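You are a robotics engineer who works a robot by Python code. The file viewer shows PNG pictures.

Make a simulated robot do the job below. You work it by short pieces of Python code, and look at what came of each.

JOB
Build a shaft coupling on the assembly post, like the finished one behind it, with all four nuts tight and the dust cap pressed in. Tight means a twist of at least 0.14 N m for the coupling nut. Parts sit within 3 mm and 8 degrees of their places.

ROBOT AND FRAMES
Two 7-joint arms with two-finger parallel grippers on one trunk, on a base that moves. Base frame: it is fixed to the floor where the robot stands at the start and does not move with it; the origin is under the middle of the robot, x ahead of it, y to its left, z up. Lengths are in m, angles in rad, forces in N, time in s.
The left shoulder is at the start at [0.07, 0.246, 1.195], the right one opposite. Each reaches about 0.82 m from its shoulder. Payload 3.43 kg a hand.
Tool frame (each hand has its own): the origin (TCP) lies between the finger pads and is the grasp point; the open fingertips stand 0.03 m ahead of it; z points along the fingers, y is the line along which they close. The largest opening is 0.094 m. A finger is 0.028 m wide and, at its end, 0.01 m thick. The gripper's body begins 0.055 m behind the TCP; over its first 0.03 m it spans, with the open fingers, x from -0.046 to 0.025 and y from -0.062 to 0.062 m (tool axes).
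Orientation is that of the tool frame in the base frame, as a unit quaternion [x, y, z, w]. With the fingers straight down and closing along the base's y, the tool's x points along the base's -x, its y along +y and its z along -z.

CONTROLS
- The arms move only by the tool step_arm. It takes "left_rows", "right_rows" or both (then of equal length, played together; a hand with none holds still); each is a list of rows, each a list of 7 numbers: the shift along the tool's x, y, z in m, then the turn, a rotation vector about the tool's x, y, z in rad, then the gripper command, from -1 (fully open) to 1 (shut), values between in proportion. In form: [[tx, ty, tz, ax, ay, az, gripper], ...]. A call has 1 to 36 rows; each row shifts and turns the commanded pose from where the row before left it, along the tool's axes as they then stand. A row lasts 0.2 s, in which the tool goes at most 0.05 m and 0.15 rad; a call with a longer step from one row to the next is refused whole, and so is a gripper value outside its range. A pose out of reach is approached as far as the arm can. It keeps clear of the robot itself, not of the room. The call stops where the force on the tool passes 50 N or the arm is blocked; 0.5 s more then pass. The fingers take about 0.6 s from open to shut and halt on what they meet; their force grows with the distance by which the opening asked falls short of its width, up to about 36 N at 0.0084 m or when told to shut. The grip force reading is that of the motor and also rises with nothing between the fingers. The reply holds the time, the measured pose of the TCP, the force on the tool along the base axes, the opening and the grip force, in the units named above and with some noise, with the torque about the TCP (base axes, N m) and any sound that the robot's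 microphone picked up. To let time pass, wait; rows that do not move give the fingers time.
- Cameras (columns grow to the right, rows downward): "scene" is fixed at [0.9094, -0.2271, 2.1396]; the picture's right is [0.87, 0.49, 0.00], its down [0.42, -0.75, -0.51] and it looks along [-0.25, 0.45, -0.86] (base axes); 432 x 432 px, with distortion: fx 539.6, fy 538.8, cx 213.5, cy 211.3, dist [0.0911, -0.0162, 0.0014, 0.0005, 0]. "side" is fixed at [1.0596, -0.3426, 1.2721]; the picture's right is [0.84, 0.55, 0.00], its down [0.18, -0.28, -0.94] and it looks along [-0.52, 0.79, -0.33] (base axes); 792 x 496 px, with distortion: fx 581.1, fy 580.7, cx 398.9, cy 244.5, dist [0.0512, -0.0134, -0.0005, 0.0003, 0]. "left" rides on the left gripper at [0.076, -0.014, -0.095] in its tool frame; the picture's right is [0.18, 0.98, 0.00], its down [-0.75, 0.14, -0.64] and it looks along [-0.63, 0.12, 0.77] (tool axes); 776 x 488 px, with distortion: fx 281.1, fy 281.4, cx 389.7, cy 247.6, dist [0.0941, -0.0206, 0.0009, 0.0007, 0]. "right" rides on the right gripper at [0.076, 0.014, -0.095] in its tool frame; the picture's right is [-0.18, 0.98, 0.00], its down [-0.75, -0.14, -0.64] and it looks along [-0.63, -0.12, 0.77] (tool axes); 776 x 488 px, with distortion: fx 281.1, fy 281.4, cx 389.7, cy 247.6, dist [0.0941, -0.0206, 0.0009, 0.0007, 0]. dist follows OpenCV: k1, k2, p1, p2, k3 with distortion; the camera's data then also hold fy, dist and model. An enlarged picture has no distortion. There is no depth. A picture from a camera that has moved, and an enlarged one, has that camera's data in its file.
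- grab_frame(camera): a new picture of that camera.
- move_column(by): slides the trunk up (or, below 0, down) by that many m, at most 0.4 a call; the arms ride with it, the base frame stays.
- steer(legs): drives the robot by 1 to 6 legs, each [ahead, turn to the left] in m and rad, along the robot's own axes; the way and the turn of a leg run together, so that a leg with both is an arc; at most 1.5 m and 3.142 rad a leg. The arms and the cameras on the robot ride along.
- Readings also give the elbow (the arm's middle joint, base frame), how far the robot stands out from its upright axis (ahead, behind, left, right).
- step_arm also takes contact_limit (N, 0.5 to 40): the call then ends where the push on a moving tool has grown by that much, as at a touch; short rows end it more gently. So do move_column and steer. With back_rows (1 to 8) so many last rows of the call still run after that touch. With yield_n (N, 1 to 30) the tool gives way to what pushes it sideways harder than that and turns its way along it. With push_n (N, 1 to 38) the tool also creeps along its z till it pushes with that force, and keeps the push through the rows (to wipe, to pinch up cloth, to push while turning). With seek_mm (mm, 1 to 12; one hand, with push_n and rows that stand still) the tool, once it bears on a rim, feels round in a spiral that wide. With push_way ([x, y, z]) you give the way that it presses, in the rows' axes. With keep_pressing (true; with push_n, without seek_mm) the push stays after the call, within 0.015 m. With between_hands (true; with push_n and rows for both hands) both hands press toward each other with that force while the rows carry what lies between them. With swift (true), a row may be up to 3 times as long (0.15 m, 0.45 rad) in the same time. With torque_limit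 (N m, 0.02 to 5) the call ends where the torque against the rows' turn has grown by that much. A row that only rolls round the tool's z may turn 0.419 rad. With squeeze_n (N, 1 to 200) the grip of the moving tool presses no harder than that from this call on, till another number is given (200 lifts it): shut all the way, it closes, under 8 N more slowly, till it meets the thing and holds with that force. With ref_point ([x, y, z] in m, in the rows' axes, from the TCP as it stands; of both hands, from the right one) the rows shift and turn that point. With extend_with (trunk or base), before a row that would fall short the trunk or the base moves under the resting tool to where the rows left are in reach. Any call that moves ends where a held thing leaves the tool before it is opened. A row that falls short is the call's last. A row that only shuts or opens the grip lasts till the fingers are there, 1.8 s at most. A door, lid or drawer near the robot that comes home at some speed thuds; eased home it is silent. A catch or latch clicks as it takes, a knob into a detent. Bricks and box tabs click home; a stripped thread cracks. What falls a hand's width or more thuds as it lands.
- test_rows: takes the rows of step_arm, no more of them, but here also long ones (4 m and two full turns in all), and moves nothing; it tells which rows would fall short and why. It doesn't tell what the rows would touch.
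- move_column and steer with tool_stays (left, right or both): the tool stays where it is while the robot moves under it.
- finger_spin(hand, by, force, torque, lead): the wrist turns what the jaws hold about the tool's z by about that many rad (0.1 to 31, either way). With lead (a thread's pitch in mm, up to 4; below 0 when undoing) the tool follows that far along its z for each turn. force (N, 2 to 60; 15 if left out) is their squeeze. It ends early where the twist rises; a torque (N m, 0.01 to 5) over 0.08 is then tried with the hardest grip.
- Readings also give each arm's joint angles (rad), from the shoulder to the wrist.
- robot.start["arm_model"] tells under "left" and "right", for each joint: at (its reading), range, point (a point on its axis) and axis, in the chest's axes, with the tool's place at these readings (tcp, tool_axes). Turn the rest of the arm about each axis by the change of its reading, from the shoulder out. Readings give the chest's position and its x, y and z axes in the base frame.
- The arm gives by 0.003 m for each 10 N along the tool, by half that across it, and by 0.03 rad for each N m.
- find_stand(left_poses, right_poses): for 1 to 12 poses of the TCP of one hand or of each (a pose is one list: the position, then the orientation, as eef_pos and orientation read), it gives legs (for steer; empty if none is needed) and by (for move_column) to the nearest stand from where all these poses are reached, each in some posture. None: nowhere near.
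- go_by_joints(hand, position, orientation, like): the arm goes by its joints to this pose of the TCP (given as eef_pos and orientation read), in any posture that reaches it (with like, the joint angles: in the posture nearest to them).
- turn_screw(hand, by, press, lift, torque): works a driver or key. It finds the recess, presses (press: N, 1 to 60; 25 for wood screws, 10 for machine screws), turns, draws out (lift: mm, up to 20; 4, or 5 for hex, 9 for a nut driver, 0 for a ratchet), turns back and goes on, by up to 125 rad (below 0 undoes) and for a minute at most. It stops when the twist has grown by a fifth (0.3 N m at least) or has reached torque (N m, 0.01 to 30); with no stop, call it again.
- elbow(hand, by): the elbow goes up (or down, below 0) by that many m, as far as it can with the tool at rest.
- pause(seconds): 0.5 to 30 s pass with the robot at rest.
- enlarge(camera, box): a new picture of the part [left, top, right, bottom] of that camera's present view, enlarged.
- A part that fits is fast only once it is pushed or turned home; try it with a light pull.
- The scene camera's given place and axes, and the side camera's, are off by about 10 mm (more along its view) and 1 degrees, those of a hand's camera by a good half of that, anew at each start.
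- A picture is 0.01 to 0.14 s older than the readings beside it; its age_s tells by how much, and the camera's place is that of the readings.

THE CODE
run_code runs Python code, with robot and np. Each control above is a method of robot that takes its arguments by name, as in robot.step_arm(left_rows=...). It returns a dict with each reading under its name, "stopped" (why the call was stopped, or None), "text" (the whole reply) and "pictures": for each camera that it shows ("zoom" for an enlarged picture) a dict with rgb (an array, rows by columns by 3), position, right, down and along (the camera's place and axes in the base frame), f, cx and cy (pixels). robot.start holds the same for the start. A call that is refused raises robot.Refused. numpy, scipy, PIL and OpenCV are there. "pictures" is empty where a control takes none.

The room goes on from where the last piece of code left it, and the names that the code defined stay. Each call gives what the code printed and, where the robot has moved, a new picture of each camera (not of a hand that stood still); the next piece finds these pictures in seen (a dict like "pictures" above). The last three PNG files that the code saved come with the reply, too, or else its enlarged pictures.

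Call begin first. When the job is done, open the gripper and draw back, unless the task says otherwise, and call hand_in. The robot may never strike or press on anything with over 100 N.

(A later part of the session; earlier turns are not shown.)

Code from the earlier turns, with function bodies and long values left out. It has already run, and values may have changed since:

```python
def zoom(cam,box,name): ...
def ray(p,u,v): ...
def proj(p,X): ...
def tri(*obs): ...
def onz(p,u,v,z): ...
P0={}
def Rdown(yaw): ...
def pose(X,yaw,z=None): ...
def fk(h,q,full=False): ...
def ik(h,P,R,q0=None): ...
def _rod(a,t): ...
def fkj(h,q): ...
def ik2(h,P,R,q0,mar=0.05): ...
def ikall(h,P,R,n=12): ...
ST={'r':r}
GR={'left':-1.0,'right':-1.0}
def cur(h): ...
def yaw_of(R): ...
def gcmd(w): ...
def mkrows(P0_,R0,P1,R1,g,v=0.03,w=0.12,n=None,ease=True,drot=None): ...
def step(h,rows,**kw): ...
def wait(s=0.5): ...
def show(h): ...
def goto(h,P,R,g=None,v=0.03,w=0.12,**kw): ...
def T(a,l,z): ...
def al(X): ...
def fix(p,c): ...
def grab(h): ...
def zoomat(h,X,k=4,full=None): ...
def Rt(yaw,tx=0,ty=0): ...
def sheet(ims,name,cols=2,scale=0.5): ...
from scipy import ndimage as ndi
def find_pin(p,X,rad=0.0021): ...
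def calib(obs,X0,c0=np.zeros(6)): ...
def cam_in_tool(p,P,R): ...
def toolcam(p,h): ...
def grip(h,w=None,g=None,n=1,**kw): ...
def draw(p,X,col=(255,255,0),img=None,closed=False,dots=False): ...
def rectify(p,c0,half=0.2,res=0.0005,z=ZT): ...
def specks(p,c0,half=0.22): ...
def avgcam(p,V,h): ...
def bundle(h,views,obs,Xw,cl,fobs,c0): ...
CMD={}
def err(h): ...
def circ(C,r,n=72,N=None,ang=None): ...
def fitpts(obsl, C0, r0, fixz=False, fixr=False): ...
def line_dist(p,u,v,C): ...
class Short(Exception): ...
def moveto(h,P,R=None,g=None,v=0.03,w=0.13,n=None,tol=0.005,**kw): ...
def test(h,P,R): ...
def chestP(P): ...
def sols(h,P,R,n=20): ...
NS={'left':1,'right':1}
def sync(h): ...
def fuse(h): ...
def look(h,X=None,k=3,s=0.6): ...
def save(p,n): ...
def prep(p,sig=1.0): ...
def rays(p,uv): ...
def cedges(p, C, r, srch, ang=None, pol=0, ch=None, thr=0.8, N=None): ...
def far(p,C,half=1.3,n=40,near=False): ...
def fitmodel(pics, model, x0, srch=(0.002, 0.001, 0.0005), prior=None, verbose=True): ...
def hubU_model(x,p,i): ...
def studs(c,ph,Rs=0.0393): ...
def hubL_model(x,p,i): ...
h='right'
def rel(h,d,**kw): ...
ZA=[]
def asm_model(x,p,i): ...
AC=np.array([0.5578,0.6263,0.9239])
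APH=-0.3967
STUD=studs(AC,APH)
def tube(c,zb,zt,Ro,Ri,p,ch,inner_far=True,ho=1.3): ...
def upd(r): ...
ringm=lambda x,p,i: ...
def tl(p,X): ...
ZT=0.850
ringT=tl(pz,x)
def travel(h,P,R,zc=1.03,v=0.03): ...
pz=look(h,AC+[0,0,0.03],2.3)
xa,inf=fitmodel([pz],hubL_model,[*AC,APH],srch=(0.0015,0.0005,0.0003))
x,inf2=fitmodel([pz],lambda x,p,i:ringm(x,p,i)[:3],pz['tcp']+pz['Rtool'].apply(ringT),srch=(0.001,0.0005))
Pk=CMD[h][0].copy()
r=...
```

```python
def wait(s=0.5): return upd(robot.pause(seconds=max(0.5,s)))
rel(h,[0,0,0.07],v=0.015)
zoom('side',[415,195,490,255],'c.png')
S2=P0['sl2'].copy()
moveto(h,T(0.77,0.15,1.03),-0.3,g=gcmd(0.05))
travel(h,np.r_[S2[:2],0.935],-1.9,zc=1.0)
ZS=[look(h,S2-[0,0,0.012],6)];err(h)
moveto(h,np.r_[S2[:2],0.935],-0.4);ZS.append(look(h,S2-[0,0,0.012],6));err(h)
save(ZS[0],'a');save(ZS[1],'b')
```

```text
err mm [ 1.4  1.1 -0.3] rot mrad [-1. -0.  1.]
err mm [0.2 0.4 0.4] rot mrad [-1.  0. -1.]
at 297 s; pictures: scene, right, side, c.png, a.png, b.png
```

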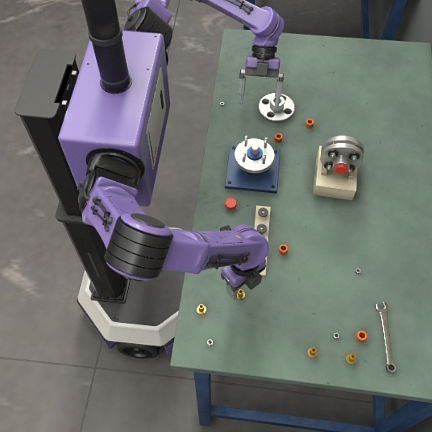

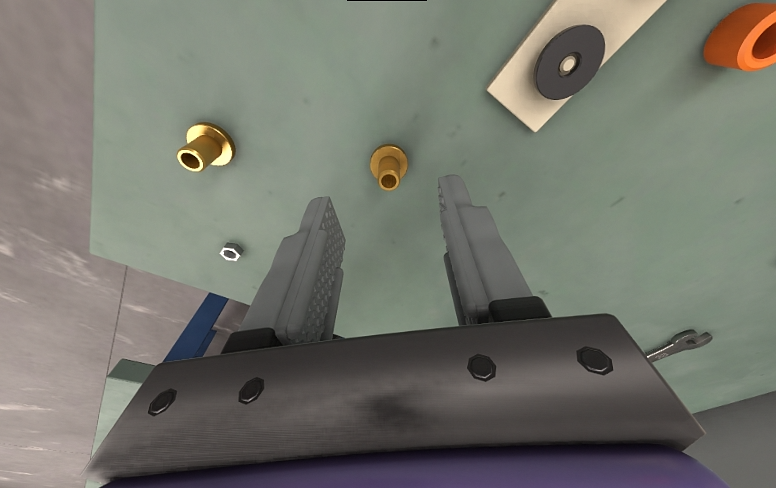

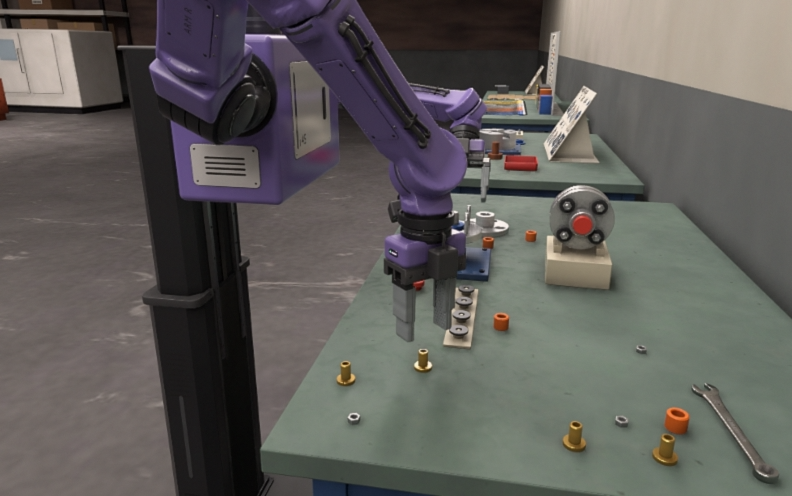

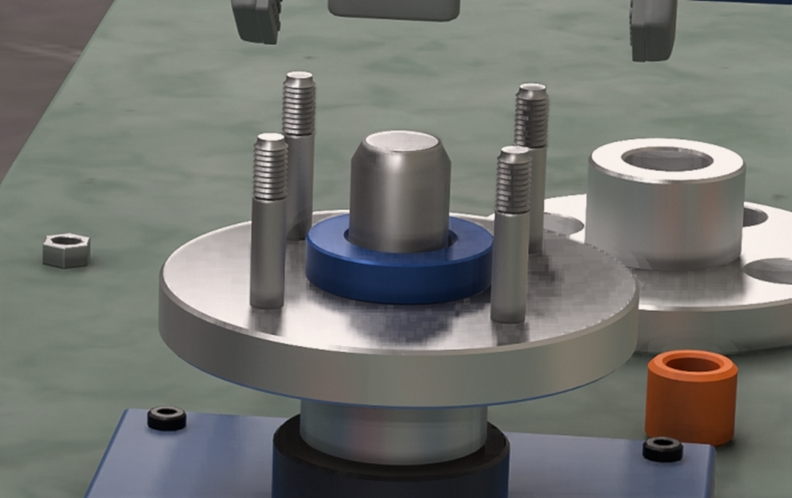

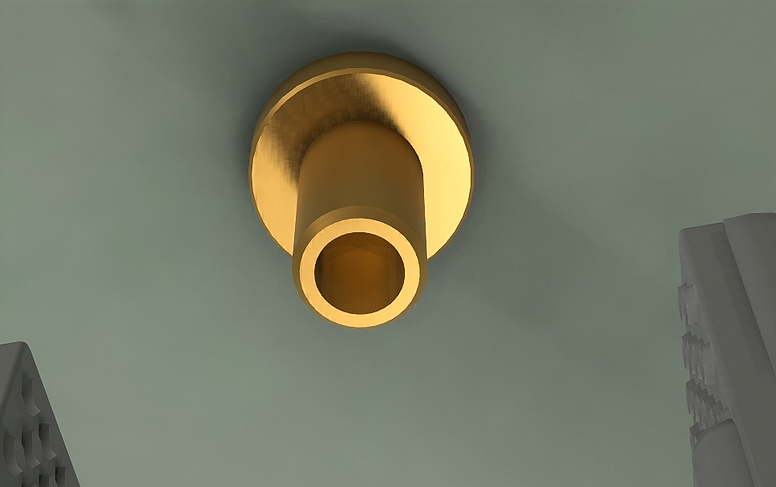

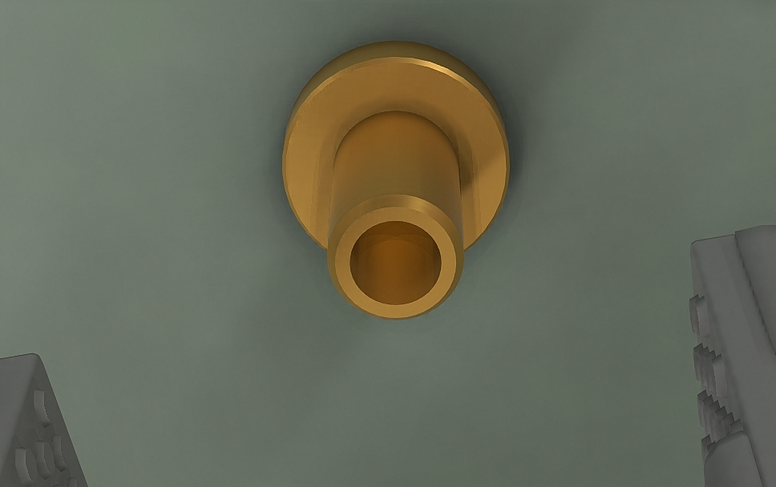

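```python
YEL=[0,0.3,1]
def slv_full(x,p,i):
    c=np.r_[x[:2],0]+(x[8+3*i:11+3*i] if len(x)>8 else 0);zb,hf,ht,Rf,Ri,Ro=x[2:8]
    b=c+[0,0,zb];f=b+[0,0,hf];t=b+[0,0,ht]
    a0=far(p,f,0,1)[0]
    return [dict(C=b+[0,0,0.0005],r=Rf,ang=far(p,b,1.2,near=True),ch=YEL,pol=-1),
            dict(C=f,r=Rf,ang=np.r_[a0+np.linspace(0.8,1.4,10),a0-np.linspace(0.8,1.4,10)],ch=YEL,pol=-1),
            dict(C=t,r=Ri,pol=1),dict(C=t-[0,0,0.0012],r=Ro,ang=a0+np.r_[np.linspace(0.9,1.5,10),-np.linspace(0.9,1.5,10)],ch=YEL,pol=-1)]
Xt,e=tri((ZS[0],360,273),(ZS[1],395.5,263));print(Xt,e)
x,inf=fitmodel(ZS,slv_full,[*Xt[:2],0.850,0.004,Xt[2]-0.85,0.0122,0.0044,0.0065]+[0]*6,srch=(0.001,0.0005,0.0003),prior=lambda x:np.r_[x[8:]*300,(x[2]-0.85)*1000]);print(x*1000)
save(inf['ims'][1],'a');xS=x
```

```text
[0.7093 0.2608 0.8739] [0.0002 0.0002]
fit {'n': 340, 'med': 0.007583393816355637, 'inl': 0.9971181556195965}
[709.857  260.2517 850.0034   0.2503  22.3248  12.2425   4.4735   6.7599  -1.1143   0.0064  -0.1117   0.0638  -0.0064   0.2611]
at 297 s; pictures: a.png
```

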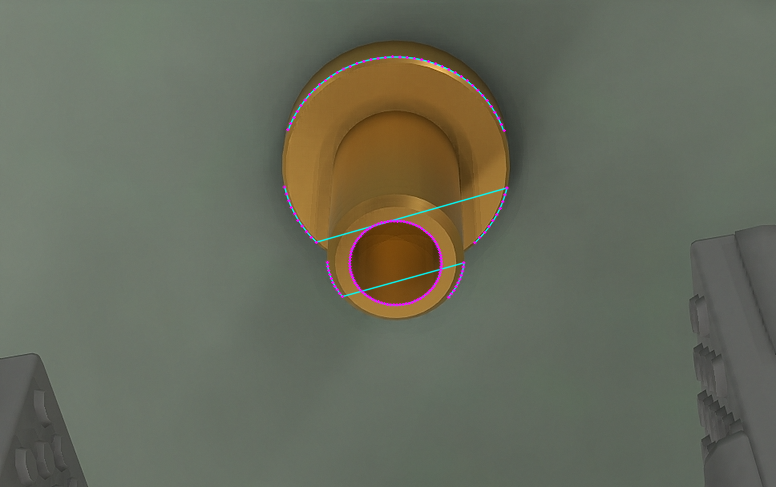

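```python
YEL=[-0.0,1.0,0.6]
x0=xS.copy();x0[2]=0.8463;x0[3]=0.004;x0[4]=0.026
x,inf=fitmodel(ZS,slv_full,x0,srch=(0.0006,0.0005,0.0003),prior=lambda x:np.r_[x[8:]*100,(x[2]-0.85)*3000]);print(x*1000)
save(inf['ims'][1],'a');xS=x
```

```text
fit {'n': 340, 'med': 0.01138233704430381, 'inl': 1.0}
[709.0426 261.6216 849.9997   4.925   26.3585  11.9145   4.3619   6.5885   0.7129   0.3175  -0.3448  -0.711   -0.3174   0.0389]
at 297 s; pictures: a.png
```

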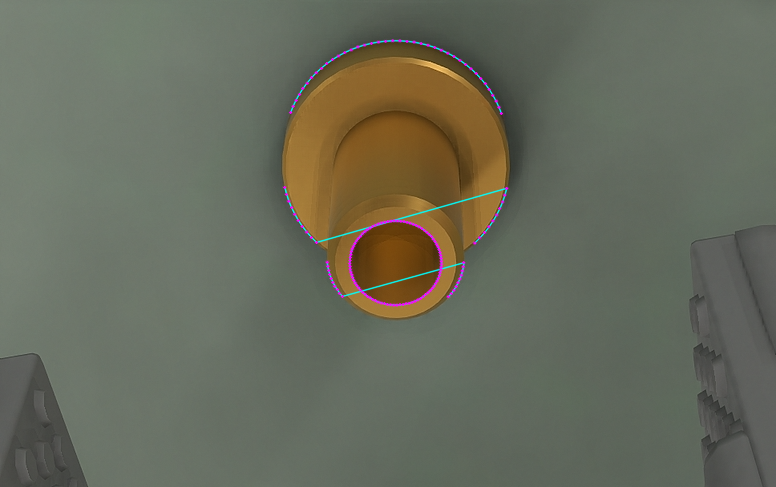

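```python
def slv(x,p,i):
    b=np.array(x[:3]);return slv_full(np.r_[b,0.0049,0.0264,0.01195,0.00437,0.0066],p,i)
def slv_held(x,p,i): return [m for k,m in enumerate(slv(x,p,i)) if k in (0,2)]
def locate(h,model,X,k=6,dz=0.012,zfix=None,srch=(0.003,0.001,0.0005,0.0003),p=None,name=None):
    if p is None:p=look(h,np.array(X)+[0,0,dz],k)
    pr=None if zfix is None else (lambda x:(x[2]-zfix)*500)
    x,inf=fitmodel([p],model,X,srch=srch,prior=pr,verbose=False)
    if name:save(inf['ims'][0],name)
    print('  loc',x,'tool mm',(tl(p,x[:3])*1000).round(2),'n',inf['n'],'inl %.2f'%inf['inl'])
    return x,p,inf
def blob(p,X,chv,thr,rad=0.012):
    # coarse centre of a coloured blob near X, as a shift in the level plane
    lab=prep(p);m=(lab@np.array(chv,float))>thr;l,n=ndi.label(ndi.binary_fill_holes(m))
    u,v=proj(p,X)[0];best=None
    for i in range(1,n+1):
        a=(l==i).sum()
        if a<500:continue
        cy,cx=ndi.center_of_mass(l==i);d=np.hypot(cx-u,cy-v)
        if best is None or d<best[0]:best=(d,cx,cy)
    return onz(p,best[1],best[2],X[2])
def pick(h,model,X,yaw,gap,zhover,tipz,sq,dz=0.012,zc=1.0,coarse=None,k=6,minn=100,held=None,xoff=0.0):
    X=np.array(X,float);zb=X[2]
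    if abs(gcmd(gap)-GR[h])>1e-3:grip(h,gap)
    travel(h,np.r_[X[:2],zhover],yaw,zc=zc)
    p=look(h,X+[0,0,dz],k)
    if coarse: X[:2]=blob(p,X+[0,0,dz],*coarse)[:2]
    x,p,inf=locate(h,model,X,zfix=zb,p=p,name='a')
    assert inf['inl']>0.8 and inf['n']>minn
    off=CMD[h][1].apply([xoff,0,0])
    d=x[:3]-p['tcp']-off;Pk=CMD[h][0]+d+[0,0,tipz+0.0303]
    moveto(h,np.r_[Pk[:2],zhover],n=2)
    r=moveto(h,Pk,v=0.005,contact_limit=3);assert not r['stopped']
    x,p,inf=locate(h,model,x,k=k,dz=dz,zfix=zb,srch=(0.0015,0.0005,0.0003),name='a')
    assert inf['inl']>0.75 and inf['n']>minn*0.8
    d=x[:3]-p['tcp']-off+[0,0,tipz+0.0303];assert np.linalg.norm(d)<0.003
    if np.linalg.norm(d)>0.0003: rel(h,d,n=2)
    grip(h,g=1,squeeze_n=sq);wait(0.5);show(h)
    rel(h,[0,0,0.03],v=0.008)
    x,p,inf=locate(h,held or model,x+np.r_[0,0,0.03,[0]*(len(x)-3)],k=k,dz=dz,srch=(0.0015,0.0005,0.0003),name='b');show(h)
    return tl(p,x[:3])
heldT=pick(h,slv,[*xS[:2],ZT],-0.4,0.034,0.92,0.010,15,zc=0.93,held=slv_held)
```

```text
loc [0.7089 0.2607 0.8493] tool mm [-0.01 -1.23 70.65] n 170 inl 0.99
  loc [0.7084 0.2607 0.8496] tool mm [-0.29  0.13 40.94] n 170 inl 0.98
right [0.7082 0.2607 0.8896] yaw -0.401 tilt [-0.001 -0.004] F [-0.36, 0.07, -0.04] T [0.0, 0.03, -0.01] gap 0.0123 gf 12.6 q [2.484, 0.712, 0.079, 2.267, 1.555, 0.709, -1.574]
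  loc [0.7087 0.2618 0.8801] tool mm [ 0.25  0.02 39.46] n 86 inl 0.99
right [0.7087 0.2619 0.9195] yaw -0.401 tilt [-0.001 -0.004] F [-0.15, 0.11, -0.35] T [0.02, 0.04, -0.02] gap 0.0123 gf 12.5 q [2.602, 0.733, 0.063, 2.3, 1.621, 0.791, -1.67]
at 309 s; pictures: scene, right, side, a.png, b.png
```

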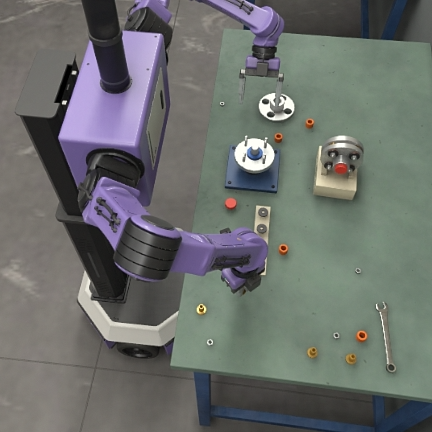

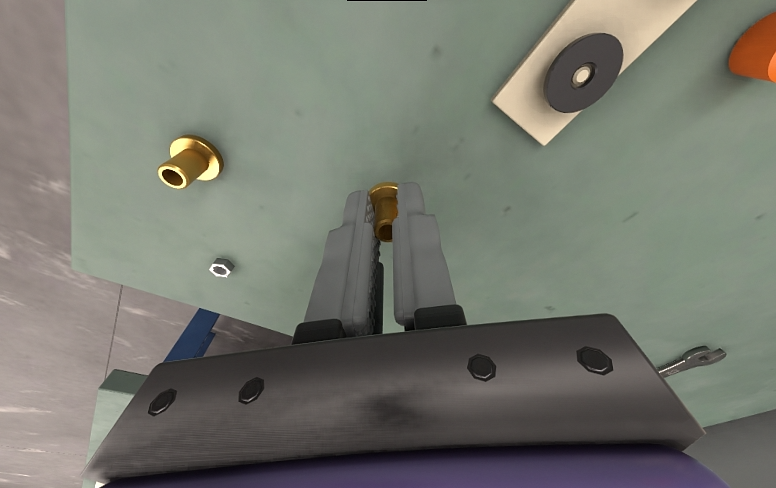

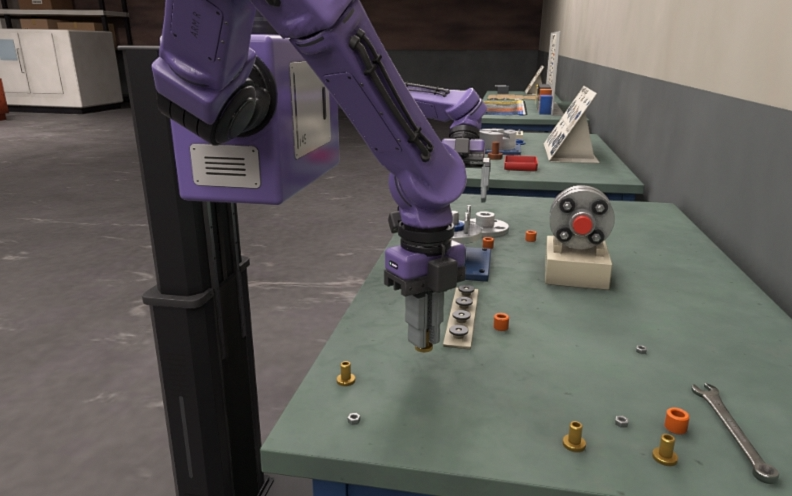

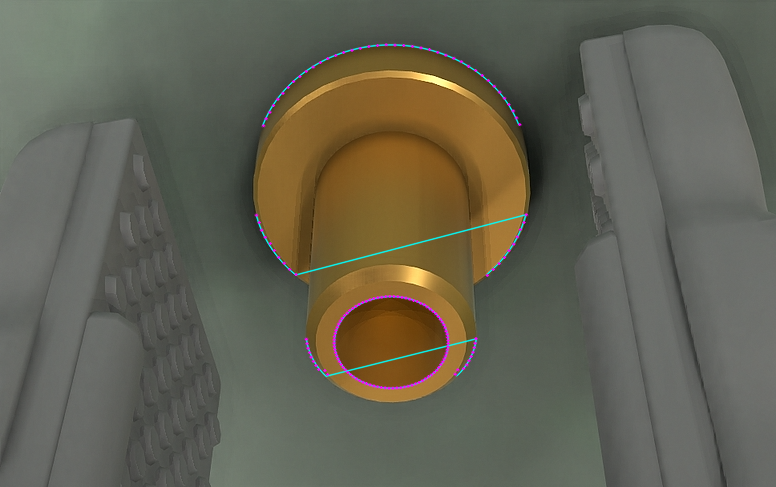

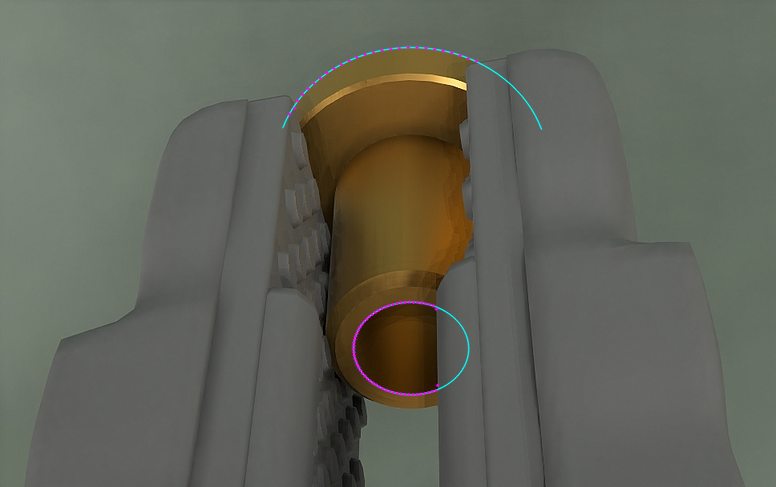

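```python
def asm0(x,p,i,hb=0.0123,Rb=0.0563):
    c=np.array(x[:3]);ms=[dict(C=s+[0,0,0.041],r=0.0029) for s in studs(c,x[3])]
    ms.append(dict(C=c-[0,0,0.0005],r=0.0563,ang=far(p,c,1.2,60)))
    ms.append(dict(C=c-[0,0,hb],r=Rb,ang=far(p,c,1.0,60,near=True)))
    return ms
for p in ZA[:2]:
    x,inf=fitmodel([p],lambda x,p,i:asm0(x,p,i,x[4]),[*AC,APH,0.0123],srch=(0.001,0.0005,0.0003));print(x)
def hover_over(h,tgt,heldT,yaw,zb,zc=1.03):
    R=Rdown(yaw);P=np.r_[tgt[:2],zb]-R.apply(heldT)
    travel(h,P,yaw,zc=zc)
def via(h,yaw=None,z=1.03):
    P=CMD[h][0]
    if P[2]<z-0.002:moveto(h,np.r_[P[:2],z])
    moveto(h,T(0.78,0.15,z),yaw)
via(h)
hover_over(h,STUD[0],heldT,APH,0.9649+0.005)
pz=look(h,AC+[0,0,0.02],2.0);err(h)
xa,inf=fitmodel([pz],asm0,[*AC,APH],srch=(0.0015,0.0005,0.0003));print(xa);save(inf['ims'][0],'a')
Xh=pz['tcp']+pz['Rtool'].apply(heldT);d=studs(xa[:3],xa[3])[0]+[0,0,0.041]-Xh;print(d*1000,al(d)*1000)
zoom('side',[435,190,495,235],'b.png')
pL=zoomat('left',STUD[0]+[0,0,0.04],6);save(np.ascontiguousarray(pL['rgb'][::-1,::-1]),'c')
```

```text
fit {'n': 431, 'med': 0.07787336822163157, 'inl': 0.8909512761020881}
[ 0.5578  0.6259  0.9241 -0.3956  0.0138]
fit {'n': 447, 'med': 0.06953444817512158, 'inl': 0.9172259507829977}
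[ 0.5579  0.6263  0.9235 -0.3973  0.0134]
err mm [1.5 0.9 0.7] rot mrad [ 2.  2. -1.]
fit {'n': 302, 'med': 0.08900573685261567, 'inl': 0.7682119205298014}
[ 0.5576  0.6265  0.9231 -0.396 ]
[-1.2604 -0.488  -6.4675] [-1.351   0.0386 -6.4675]
at 317 s; pictures: scene, right, side, a.png, b.png, c.png
```

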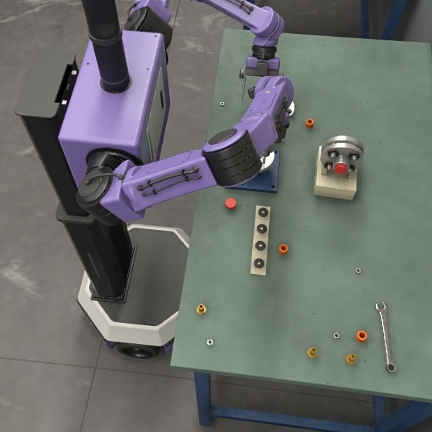

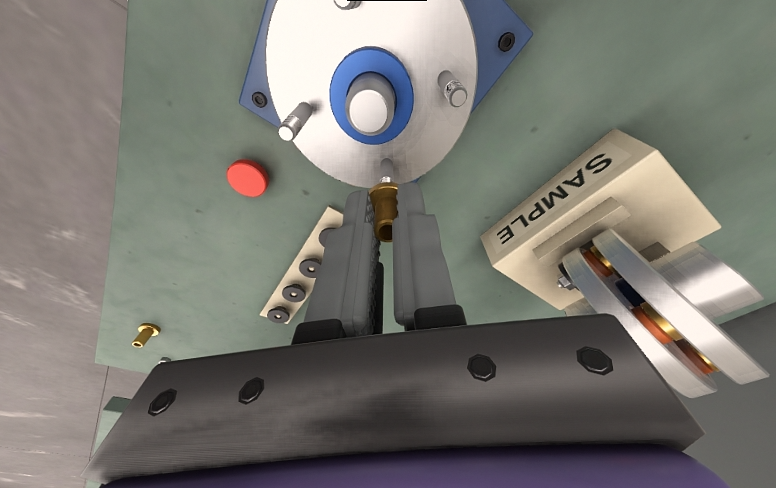

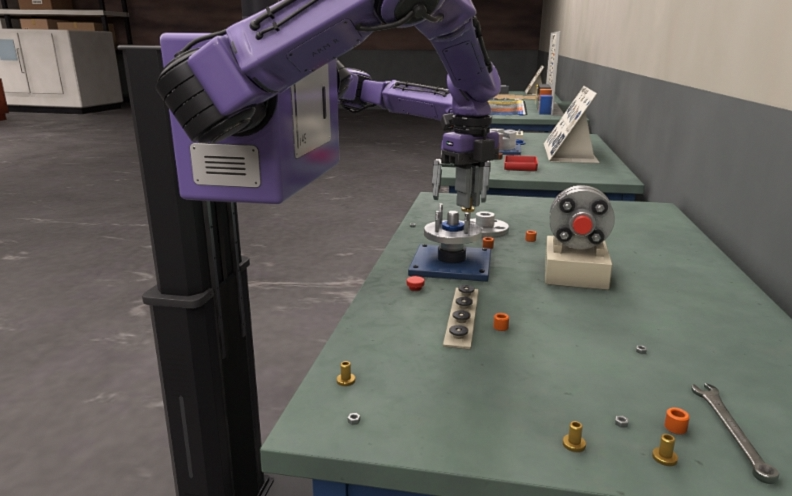

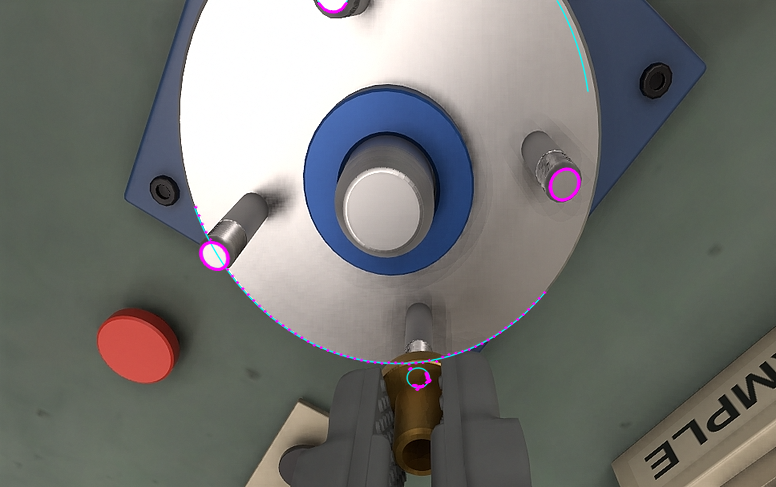

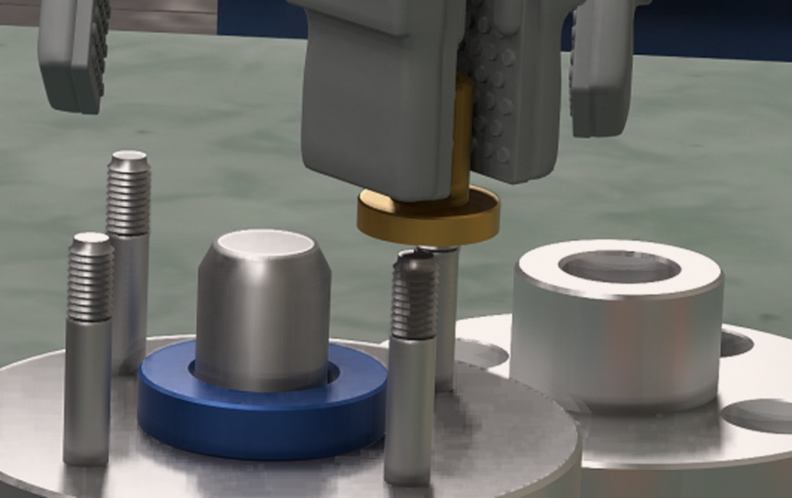

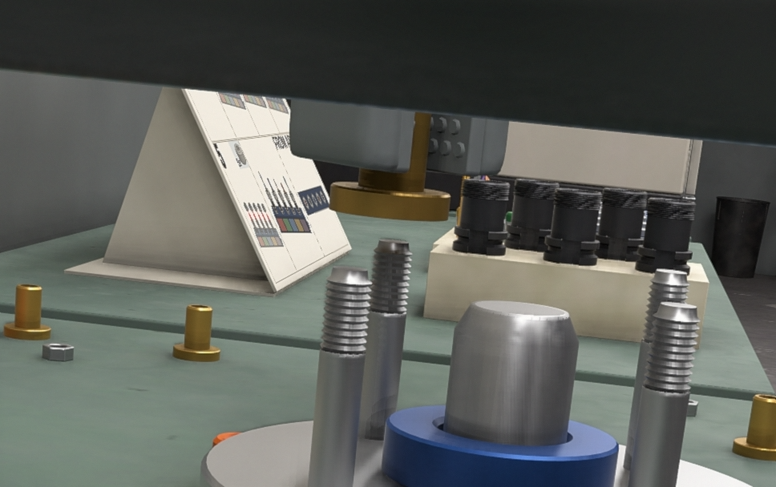

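```python
def asm0(x,p,i,skip=None):
    c=np.array(x[:3]);ms=[dict(C=s+[0,0,0.041],r=0.0029) for k,s in enumerate(studs(c,x[3])) if k!=skip]
    ms.append(dict(C=c-[0,0,0.0005],r=0.0563,ang=far(p,c,1.2,60)))
    if np.linalg.norm((p['position']-c)[:2])>0.07: ms.append(dict(C=c-[0,0,0.0136],r=0.0563,ang=far(p,c,0.7,40,near=True)))
    return ms
def align(h,k,heldT,model=asm0,tolr=0.00025,it=4,ztop=0.041,kz=2.0):
    for i in range(it):
        pz=look(h,0.5*(AC+STUD[k])+[0,0,0.025],kz)
        xa,inf=fitmodel([pz],lambda x,p,i:model(x,p,i,k),[*AC,APH],srch=(0.0015,0.0005,0.0003),verbose=False,prior=lambda x:[(x[2]-AC[2])*500])
        Xh=pz['tcp']+pz['Rtool'].apply(heldT);d=studs(xa[:3],xa[3])[k]+[0,0,ztop]-Xh
        print('  asm',xa,'n',inf['n'],'inl %.2f'%inf['inl'],'d mm',(d*1000).round(2));save(inf['ims'][0],'a')
        assert inf['n']>120 and inf['inl']>0.55 and np.hypot(*d[:2])<0.004
        if np.hypot(*d[:2])<tolr:break
        rel(h,np.r_[d[:2],0],n=2)
    return d
d=align(h,0,heldT)
Pk=CMD[h][0].copy();ztop=Pk[2]+d[2]
r=moveto(h,np.r_[Pk[:2],ztop-0.008],v=0.0015,contact_limit=3);show(h)
if not r['stopped']:
    r=moveto(h,np.r_[Pk[:2],ztop-0.038],v=0.004,contact_limit=4);show(h)
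if not r['stopped']:
    r=moveto(h,np.r_[Pk[:2],ztop-0.045],v=0.001,contact_limit=4);wait(0.5);show(h)
print(ztop-0.041)
zoom('side',[435,200,495,245],'b.png')
```

```text
asm [ 0.5576  0.6266  0.9234 -0.3961] n 236 inl 0.90 d mm [-1.39 -0.43 -6.3 ]
  asm [ 0.5577  0.6267  0.9236 -0.3965] n 232 inl 0.91 d mm [ 0.27  1.1  -6.37]
  asm [ 0.5577  0.6266  0.9235 -0.3981] n 229 inl 0.90 d mm [-0.12 -0.6  -6.21]
  asm [ 0.5577  0.6265  0.9236 -0.3977] n 231 inl 0.90 d mm [-0.16 -0.53 -6.2 ]
right [0.5944 0.6114 0.9968] yaw -0.399 tilt [-0.004  0.003] F [-0.1, -0.3, -0.1] T [-0.03, 0.0, -0.03] gap 0.0123 gf 12.5 q [2.103, 0.002, 1.075, 1.702, 1.756, 1.269, -1.272]
right [0.5938 0.6117 0.9666] yaw -0.399 tilt [-0.004  0.003] F [-1.0, 0.6, 0.0] T [-0.01, 0.0, 0.02] gap 0.0123 gf 12.2 q [2.068, -0.024, 1.03, 1.698, 1.751, 1.199, -1.236]
STOP: stopped in row 7 (right hand): the force on the tool changed by as much as was asked; the commanded pose now lies on the row's line, as far along as the tool got
right [0.5941 0.6119 0.9654] yaw -0.399 tilt [-0.004  0.001] F [0.35, -0.32, 0.55] T [0.02, 0.02, -0.03] gap 0.0123 gf 12.5 q [2.065, -0.028, 1.028, 1.696, 1.747, 1.199, -1.234]
0.9627279893620461
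at 330 s; pictures: scene, right, side, a.png, b.png
```

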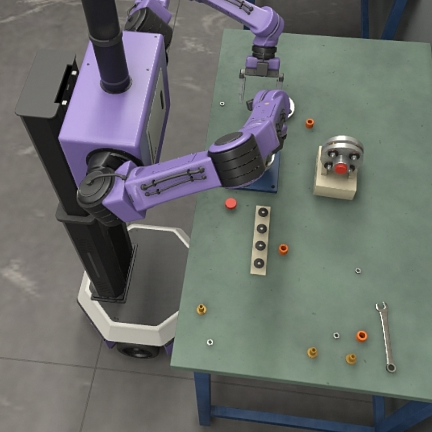

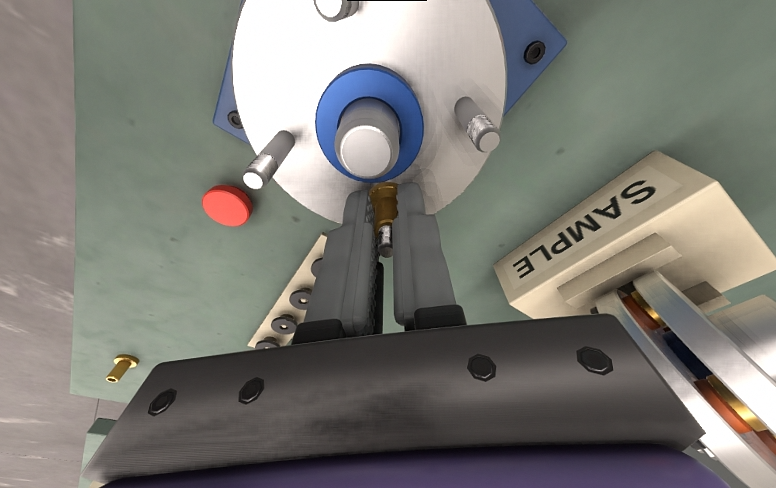

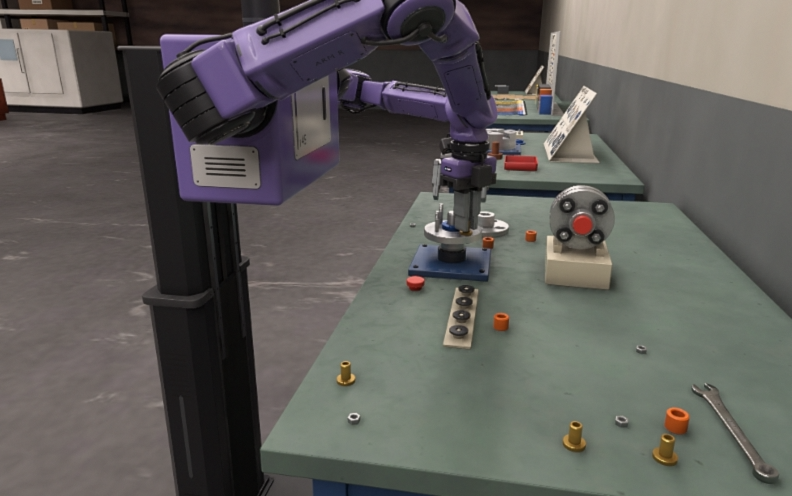

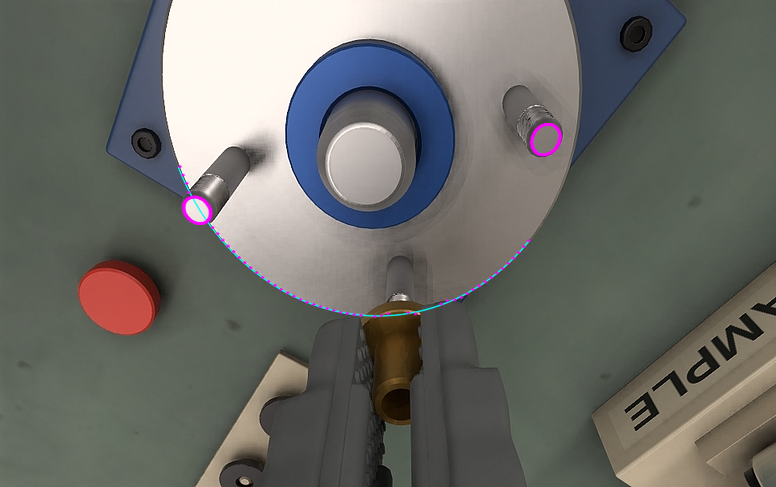

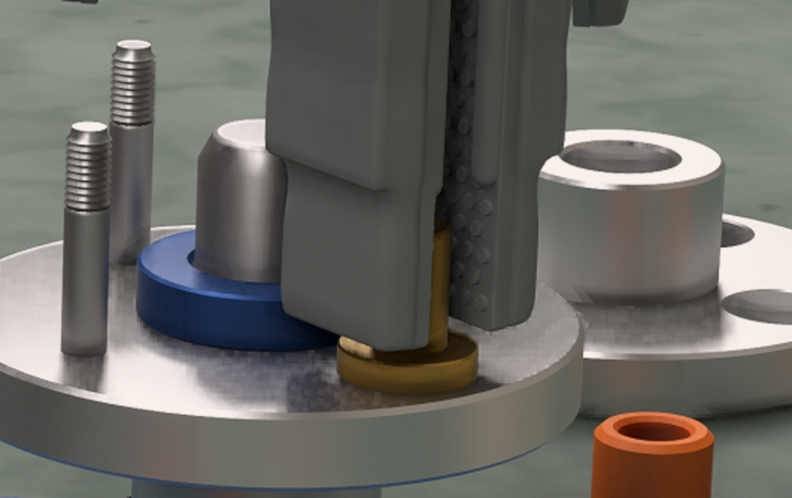

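```python
def release(h,w,up=1.03):
    grip(h,w);wait(0.5);moveto(h,np.r_[CMD[h][0][:2],up],v=0.015)
def put_sleeve(h,k,yaw,heldT):
    via(h,yaw);hover_over(h,STUD[k],heldT,yaw,0.9649+0.005)
    d=align(h,k,heldT,tolr=0.0004,it=3)
    Pk=CMD[h][0].copy();ztop=Pk[2]+d[2]
    r=moveto(h,np.r_[Pk[:2],ztop-0.008],v=0.0015,contact_limit=3);show(h);assert not r['stopped']
    r=moveto(h,np.r_[Pk[:2],ztop-0.036],v=0.004,contact_limit=4);show(h);assert not r['stopped']
    r=moveto(h,np.r_[Pk[:2],ztop-0.046],v=0.001,contact_limit=4);wait(0.5);show(h)
    print('expected',ztop-0.041);assert r['stopped'] and cur(h)[0][2]<ztop-0.041+0.0035
    release(h,0.024)
release(h,0.024)
via(h,-0.8)
heldT=pick(h,slv,[*P0['sl1'][:2],ZT],-0.9,0.034,0.92,0.010,15,zc=1.0,held=slv_held,coarse=([0,0,1],22))
```

```text
NOTE: ['right hand out of reach, approached as far as the arm can: row 7 (row 7: joint 4 at its end (1 is at the shoulder); short by 0.027 m and 0.017 rad)']
time_s: 337.6
left_eef_pos: [0.4834, 0.8003, 0.9652]
left_orientation: [0.529, 0.796, -0.162, 0.245]
left_force: [0.4, 0.4, -0.4]
left_wrist_torque: [0.01, 0.0, -0.03]
left_finger_gap: 0.0941
left_grip_force: 0.0
left_joint angles: [2.335, 1.758, 0.635, 2.19, -0.81, -1.466, -0.759]
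left_elbow: [0.107, 0.904, 1.154]
right_eef_pos: [0.6521, 0.2871, 1.0115]
right_orientation: [0.414, 0.91, 0.0, 0.001]
right_force: [-0.2, -0.6, 0.2]
right_wrist_torque: [0.01, -0.04, -0.02]
right_finger_gap: 0.0345
right_grip_force: 0.0
right_joint angles: [2.813, 1.129, 0.328, 2.51, 1.388, 1.447, -1.264]
right_elbow: [0.584, -0.0236, 1.3081]
right hand out of reach, approached as far as the arm can: row 7 (row 7: joint 4 at its end (1 is at the shoulder); short by 0.027 m and 0.017 rad)
right joints allow a turn about the tool's z of: [4.363, -1.745]
trunk travel left (down, up): [-0.774, 0.066]
robot x, y, heading: [0.2564, 0.3862, 0.396]
stands out: [0.428, 0.272, 0.605, 0.581]
chest position: [0.259, 0.3884, 1.1944]
chest axes: [[0.9215, 0.3884, 0.0], [-0.3884, 0.9215, -0.0001], [-0.0001, 0.0, 1.0]]
Traceback (most recent call last):
  File "code50", line 15, in <module>
    heldT=pick(h,slv,[*P0['sl1'][:2],ZT],-0.9,0.034,0.92,0.010,15,zc=1.0,held=slv_held,coarse=([0,0,1],22))
  File "code47", line 25, in pick
    travel(h,np.r_[X[:2],zhover],yaw,zc=zc)
    ~~~~~~^^^^^^^^^^^^^^^^^^^^^^^^^^^^^^^^^
  File "code41", line 7, in travel
    moveto(h,np.r_[P[:2],max(zc,P[2])],R,v=v)
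    ~~~~~~^^^^^^^^^^^^^^^^^^^^^^^^^^^^^^^^^^^
  File "code24", line 16, in moveto
    print(r['text']);sync(h);raise Short('off by %s'%(Pm-P))
                             ^^^^^^^^^^^^^^^^^^^^^^^^^^^^^^^
Short: off by [0.0079 0.112  0.0115]
at 338 s; pictures: scene, right, side
```

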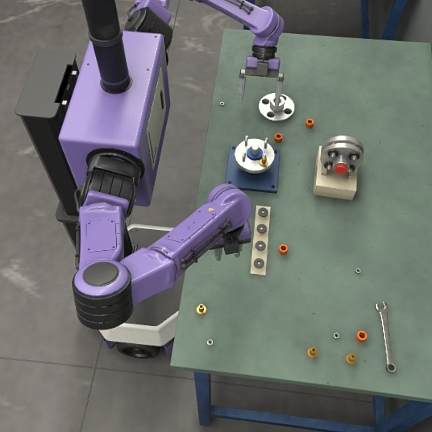

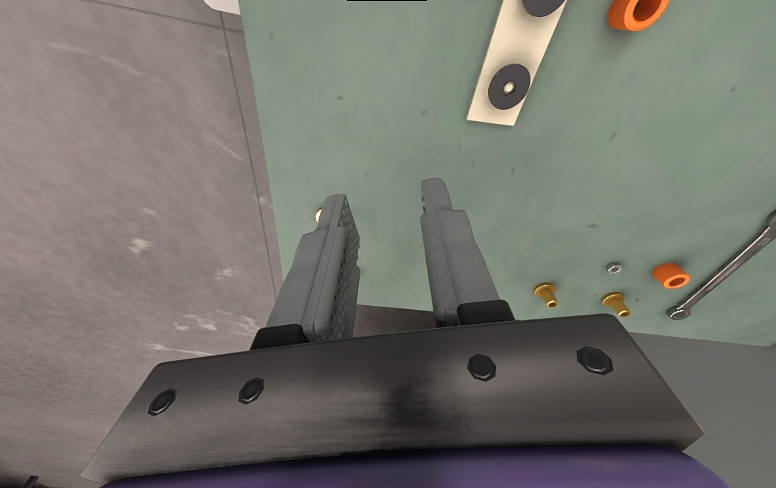

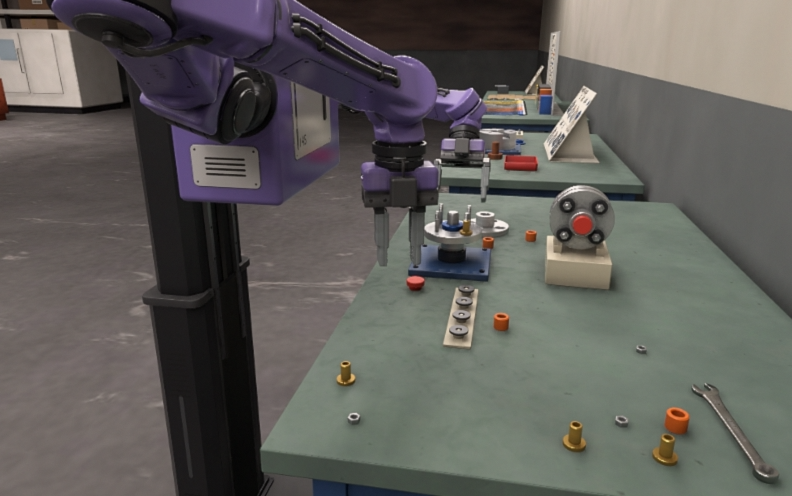

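```python
def column(by):
    r=upd(robot.move_column(by=by));wait(0.8)
    for hh in ['left','right']:
        CMD[hh]=(CMD[hh][0]+[0,0,by],CMD[hh][1]);NS[hh]=1;fuse(hh);err(hh)
    print(ST['r']['trunk travel left (down, up)'])
moveto(h,T(0.76,-0.02,0.97),-0.9)
column(0.06)
moveto(h,T(0.76,-0.02,0.94),-0.9)
test(h,np.r_[P0['sl1'][:2],0.93],-0.9)
```

```text
err mm [ 0.5  0.3 -0.9] rot mrad [ 2.  0. -0.]
err mm [-0.4  0.5 -0.2] rot mrad [ 0.  1. -2.]
[-0.834, 0.006]
every row is in reach
at 342 s; pictures: scene, right, left, side
```

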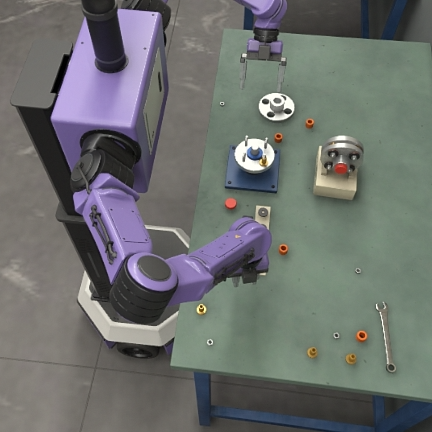

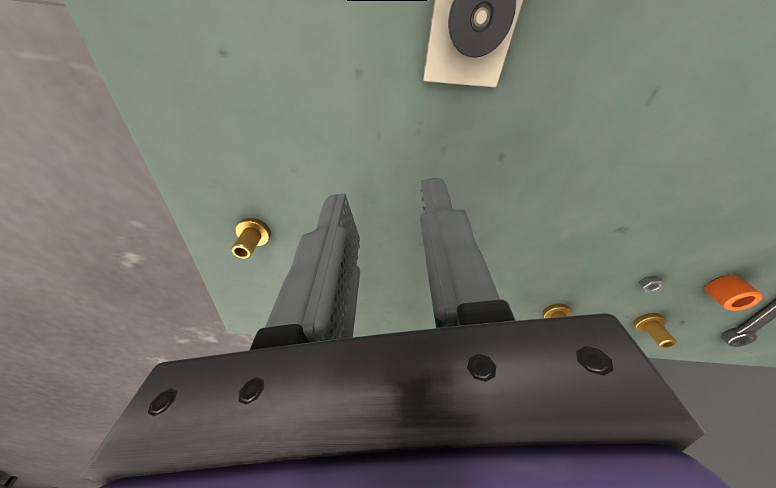

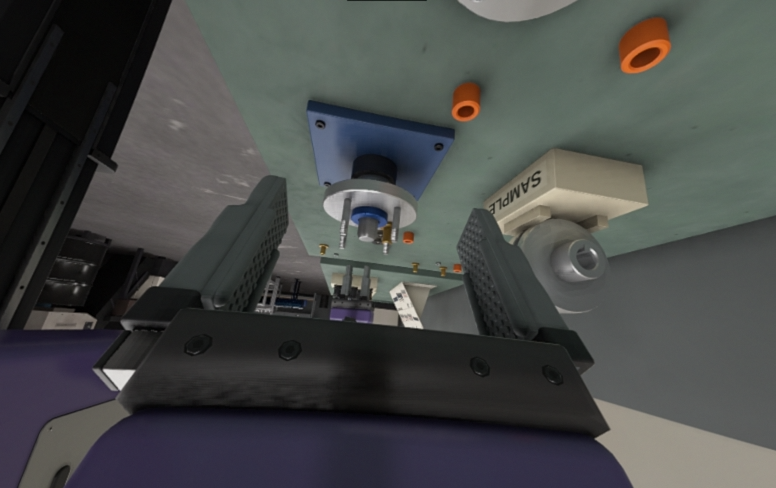

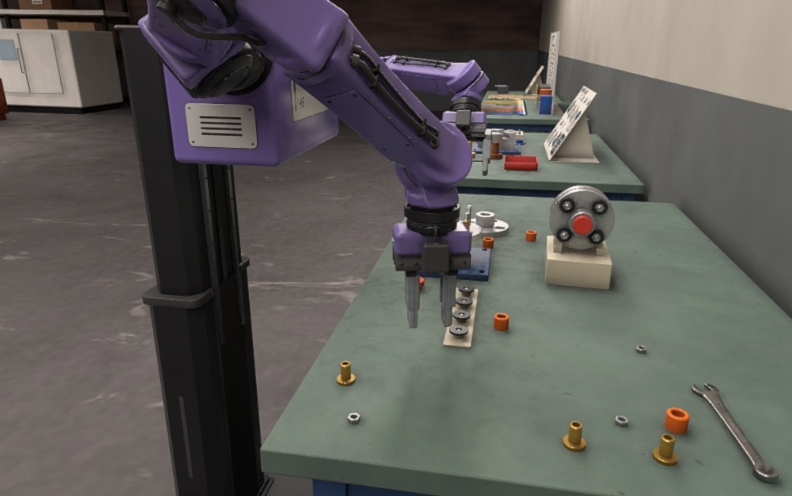

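```python
heldT=pick(h,slv,[*P0['sl1'][:2],ZT],-0.9,0.034,0.92,0.010,15,zc=0.93,held=slv_held,coarse=([0,0,1],22))
moveto(h,T(0.76,-0.02,0.94),-0.9)
put_sleeve(h,2,APH,heldT)
zoom('side',[415,195,490,255],'c.png')
```

```text
loc [0.6419 0.1793 0.8496] tool mm [ 4.18  0.76 71.03] n 170 inl 1.00
  loc [0.6419 0.1793 0.8494] tool mm [-0.05 -0.08 40.29] n 170 inl 0.99
right [0.6423 0.1793 0.8897] yaw -0.902 tilt [-0.001  0.003] F [0.13, 0.03, 0.22] T [-0.02, 0.0, -0.02] gap 0.0124 gf 13.2 q [2.588, 1.051, -0.309, 2.403, 0.946, 0.744, -0.909]
  loc [0.6412 0.18   0.8812] tool mm [ 0.62 -1.66 38.64] n 53 inl 0.72
right [0.6433 0.1807 0.9198] yaw -0.902 tilt [-0.001  0.003] F [0.12, -0.33, -0.43] T [-0.02, 0.02, 0.0] gap 0.0124 gf 12.9 q [2.737, 0.951, -0.387, 2.466, 1.087, 0.703, -0.962]
  asm [ 0.5582  0.6259  0.9239 -0.4098] n 147 inl 0.93 d mm [ 1.    0.14 -5.19]
  asm [ 0.5581  0.626   0.924  -0.4089] n 144 inl 0.96 d mm [ 0.26 -0.58 -4.89]
  asm [ 0.5585  0.6256  0.9238 -0.4096] n 144 inl 0.96 d mm [-0.37 -0.   -4.58]
STOP: stopped in row 7 (right hand): the force on the tool changed by as much as was asked; the commanded pose now lies on the row's line, as far along as the tool got
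right [0.5234 0.6426 1.0042] yaw -0.394 tilt [-0.    -0.002] F [-0.6, -0.9, -0.4] T [-0.03, 0.02, 0.04] gap 0.0124 gf 13.0 q [2.046, -0.23, 1.065, 1.641, 1.766, 1.161, -1.077]
Traceback (most recent call last):
  File "code52", line 4, in <module>
    put_sleeve(h,2,APH,heldT)
    ~~~~~~~~~~^^^^^^^^^^^^^^^
  File "code50", line 8, in put_sleeve
    r=moveto(h,np.r_[Pk[:2],ztop-0.008],v=0.0015,contact_limit=3);show(h);assert not r['stopped']
                                                                                 ^^^^^^^^^^^^^^^^
AssertionError
at 370 s; pictures: scene, right, side, b.png, a.png
```

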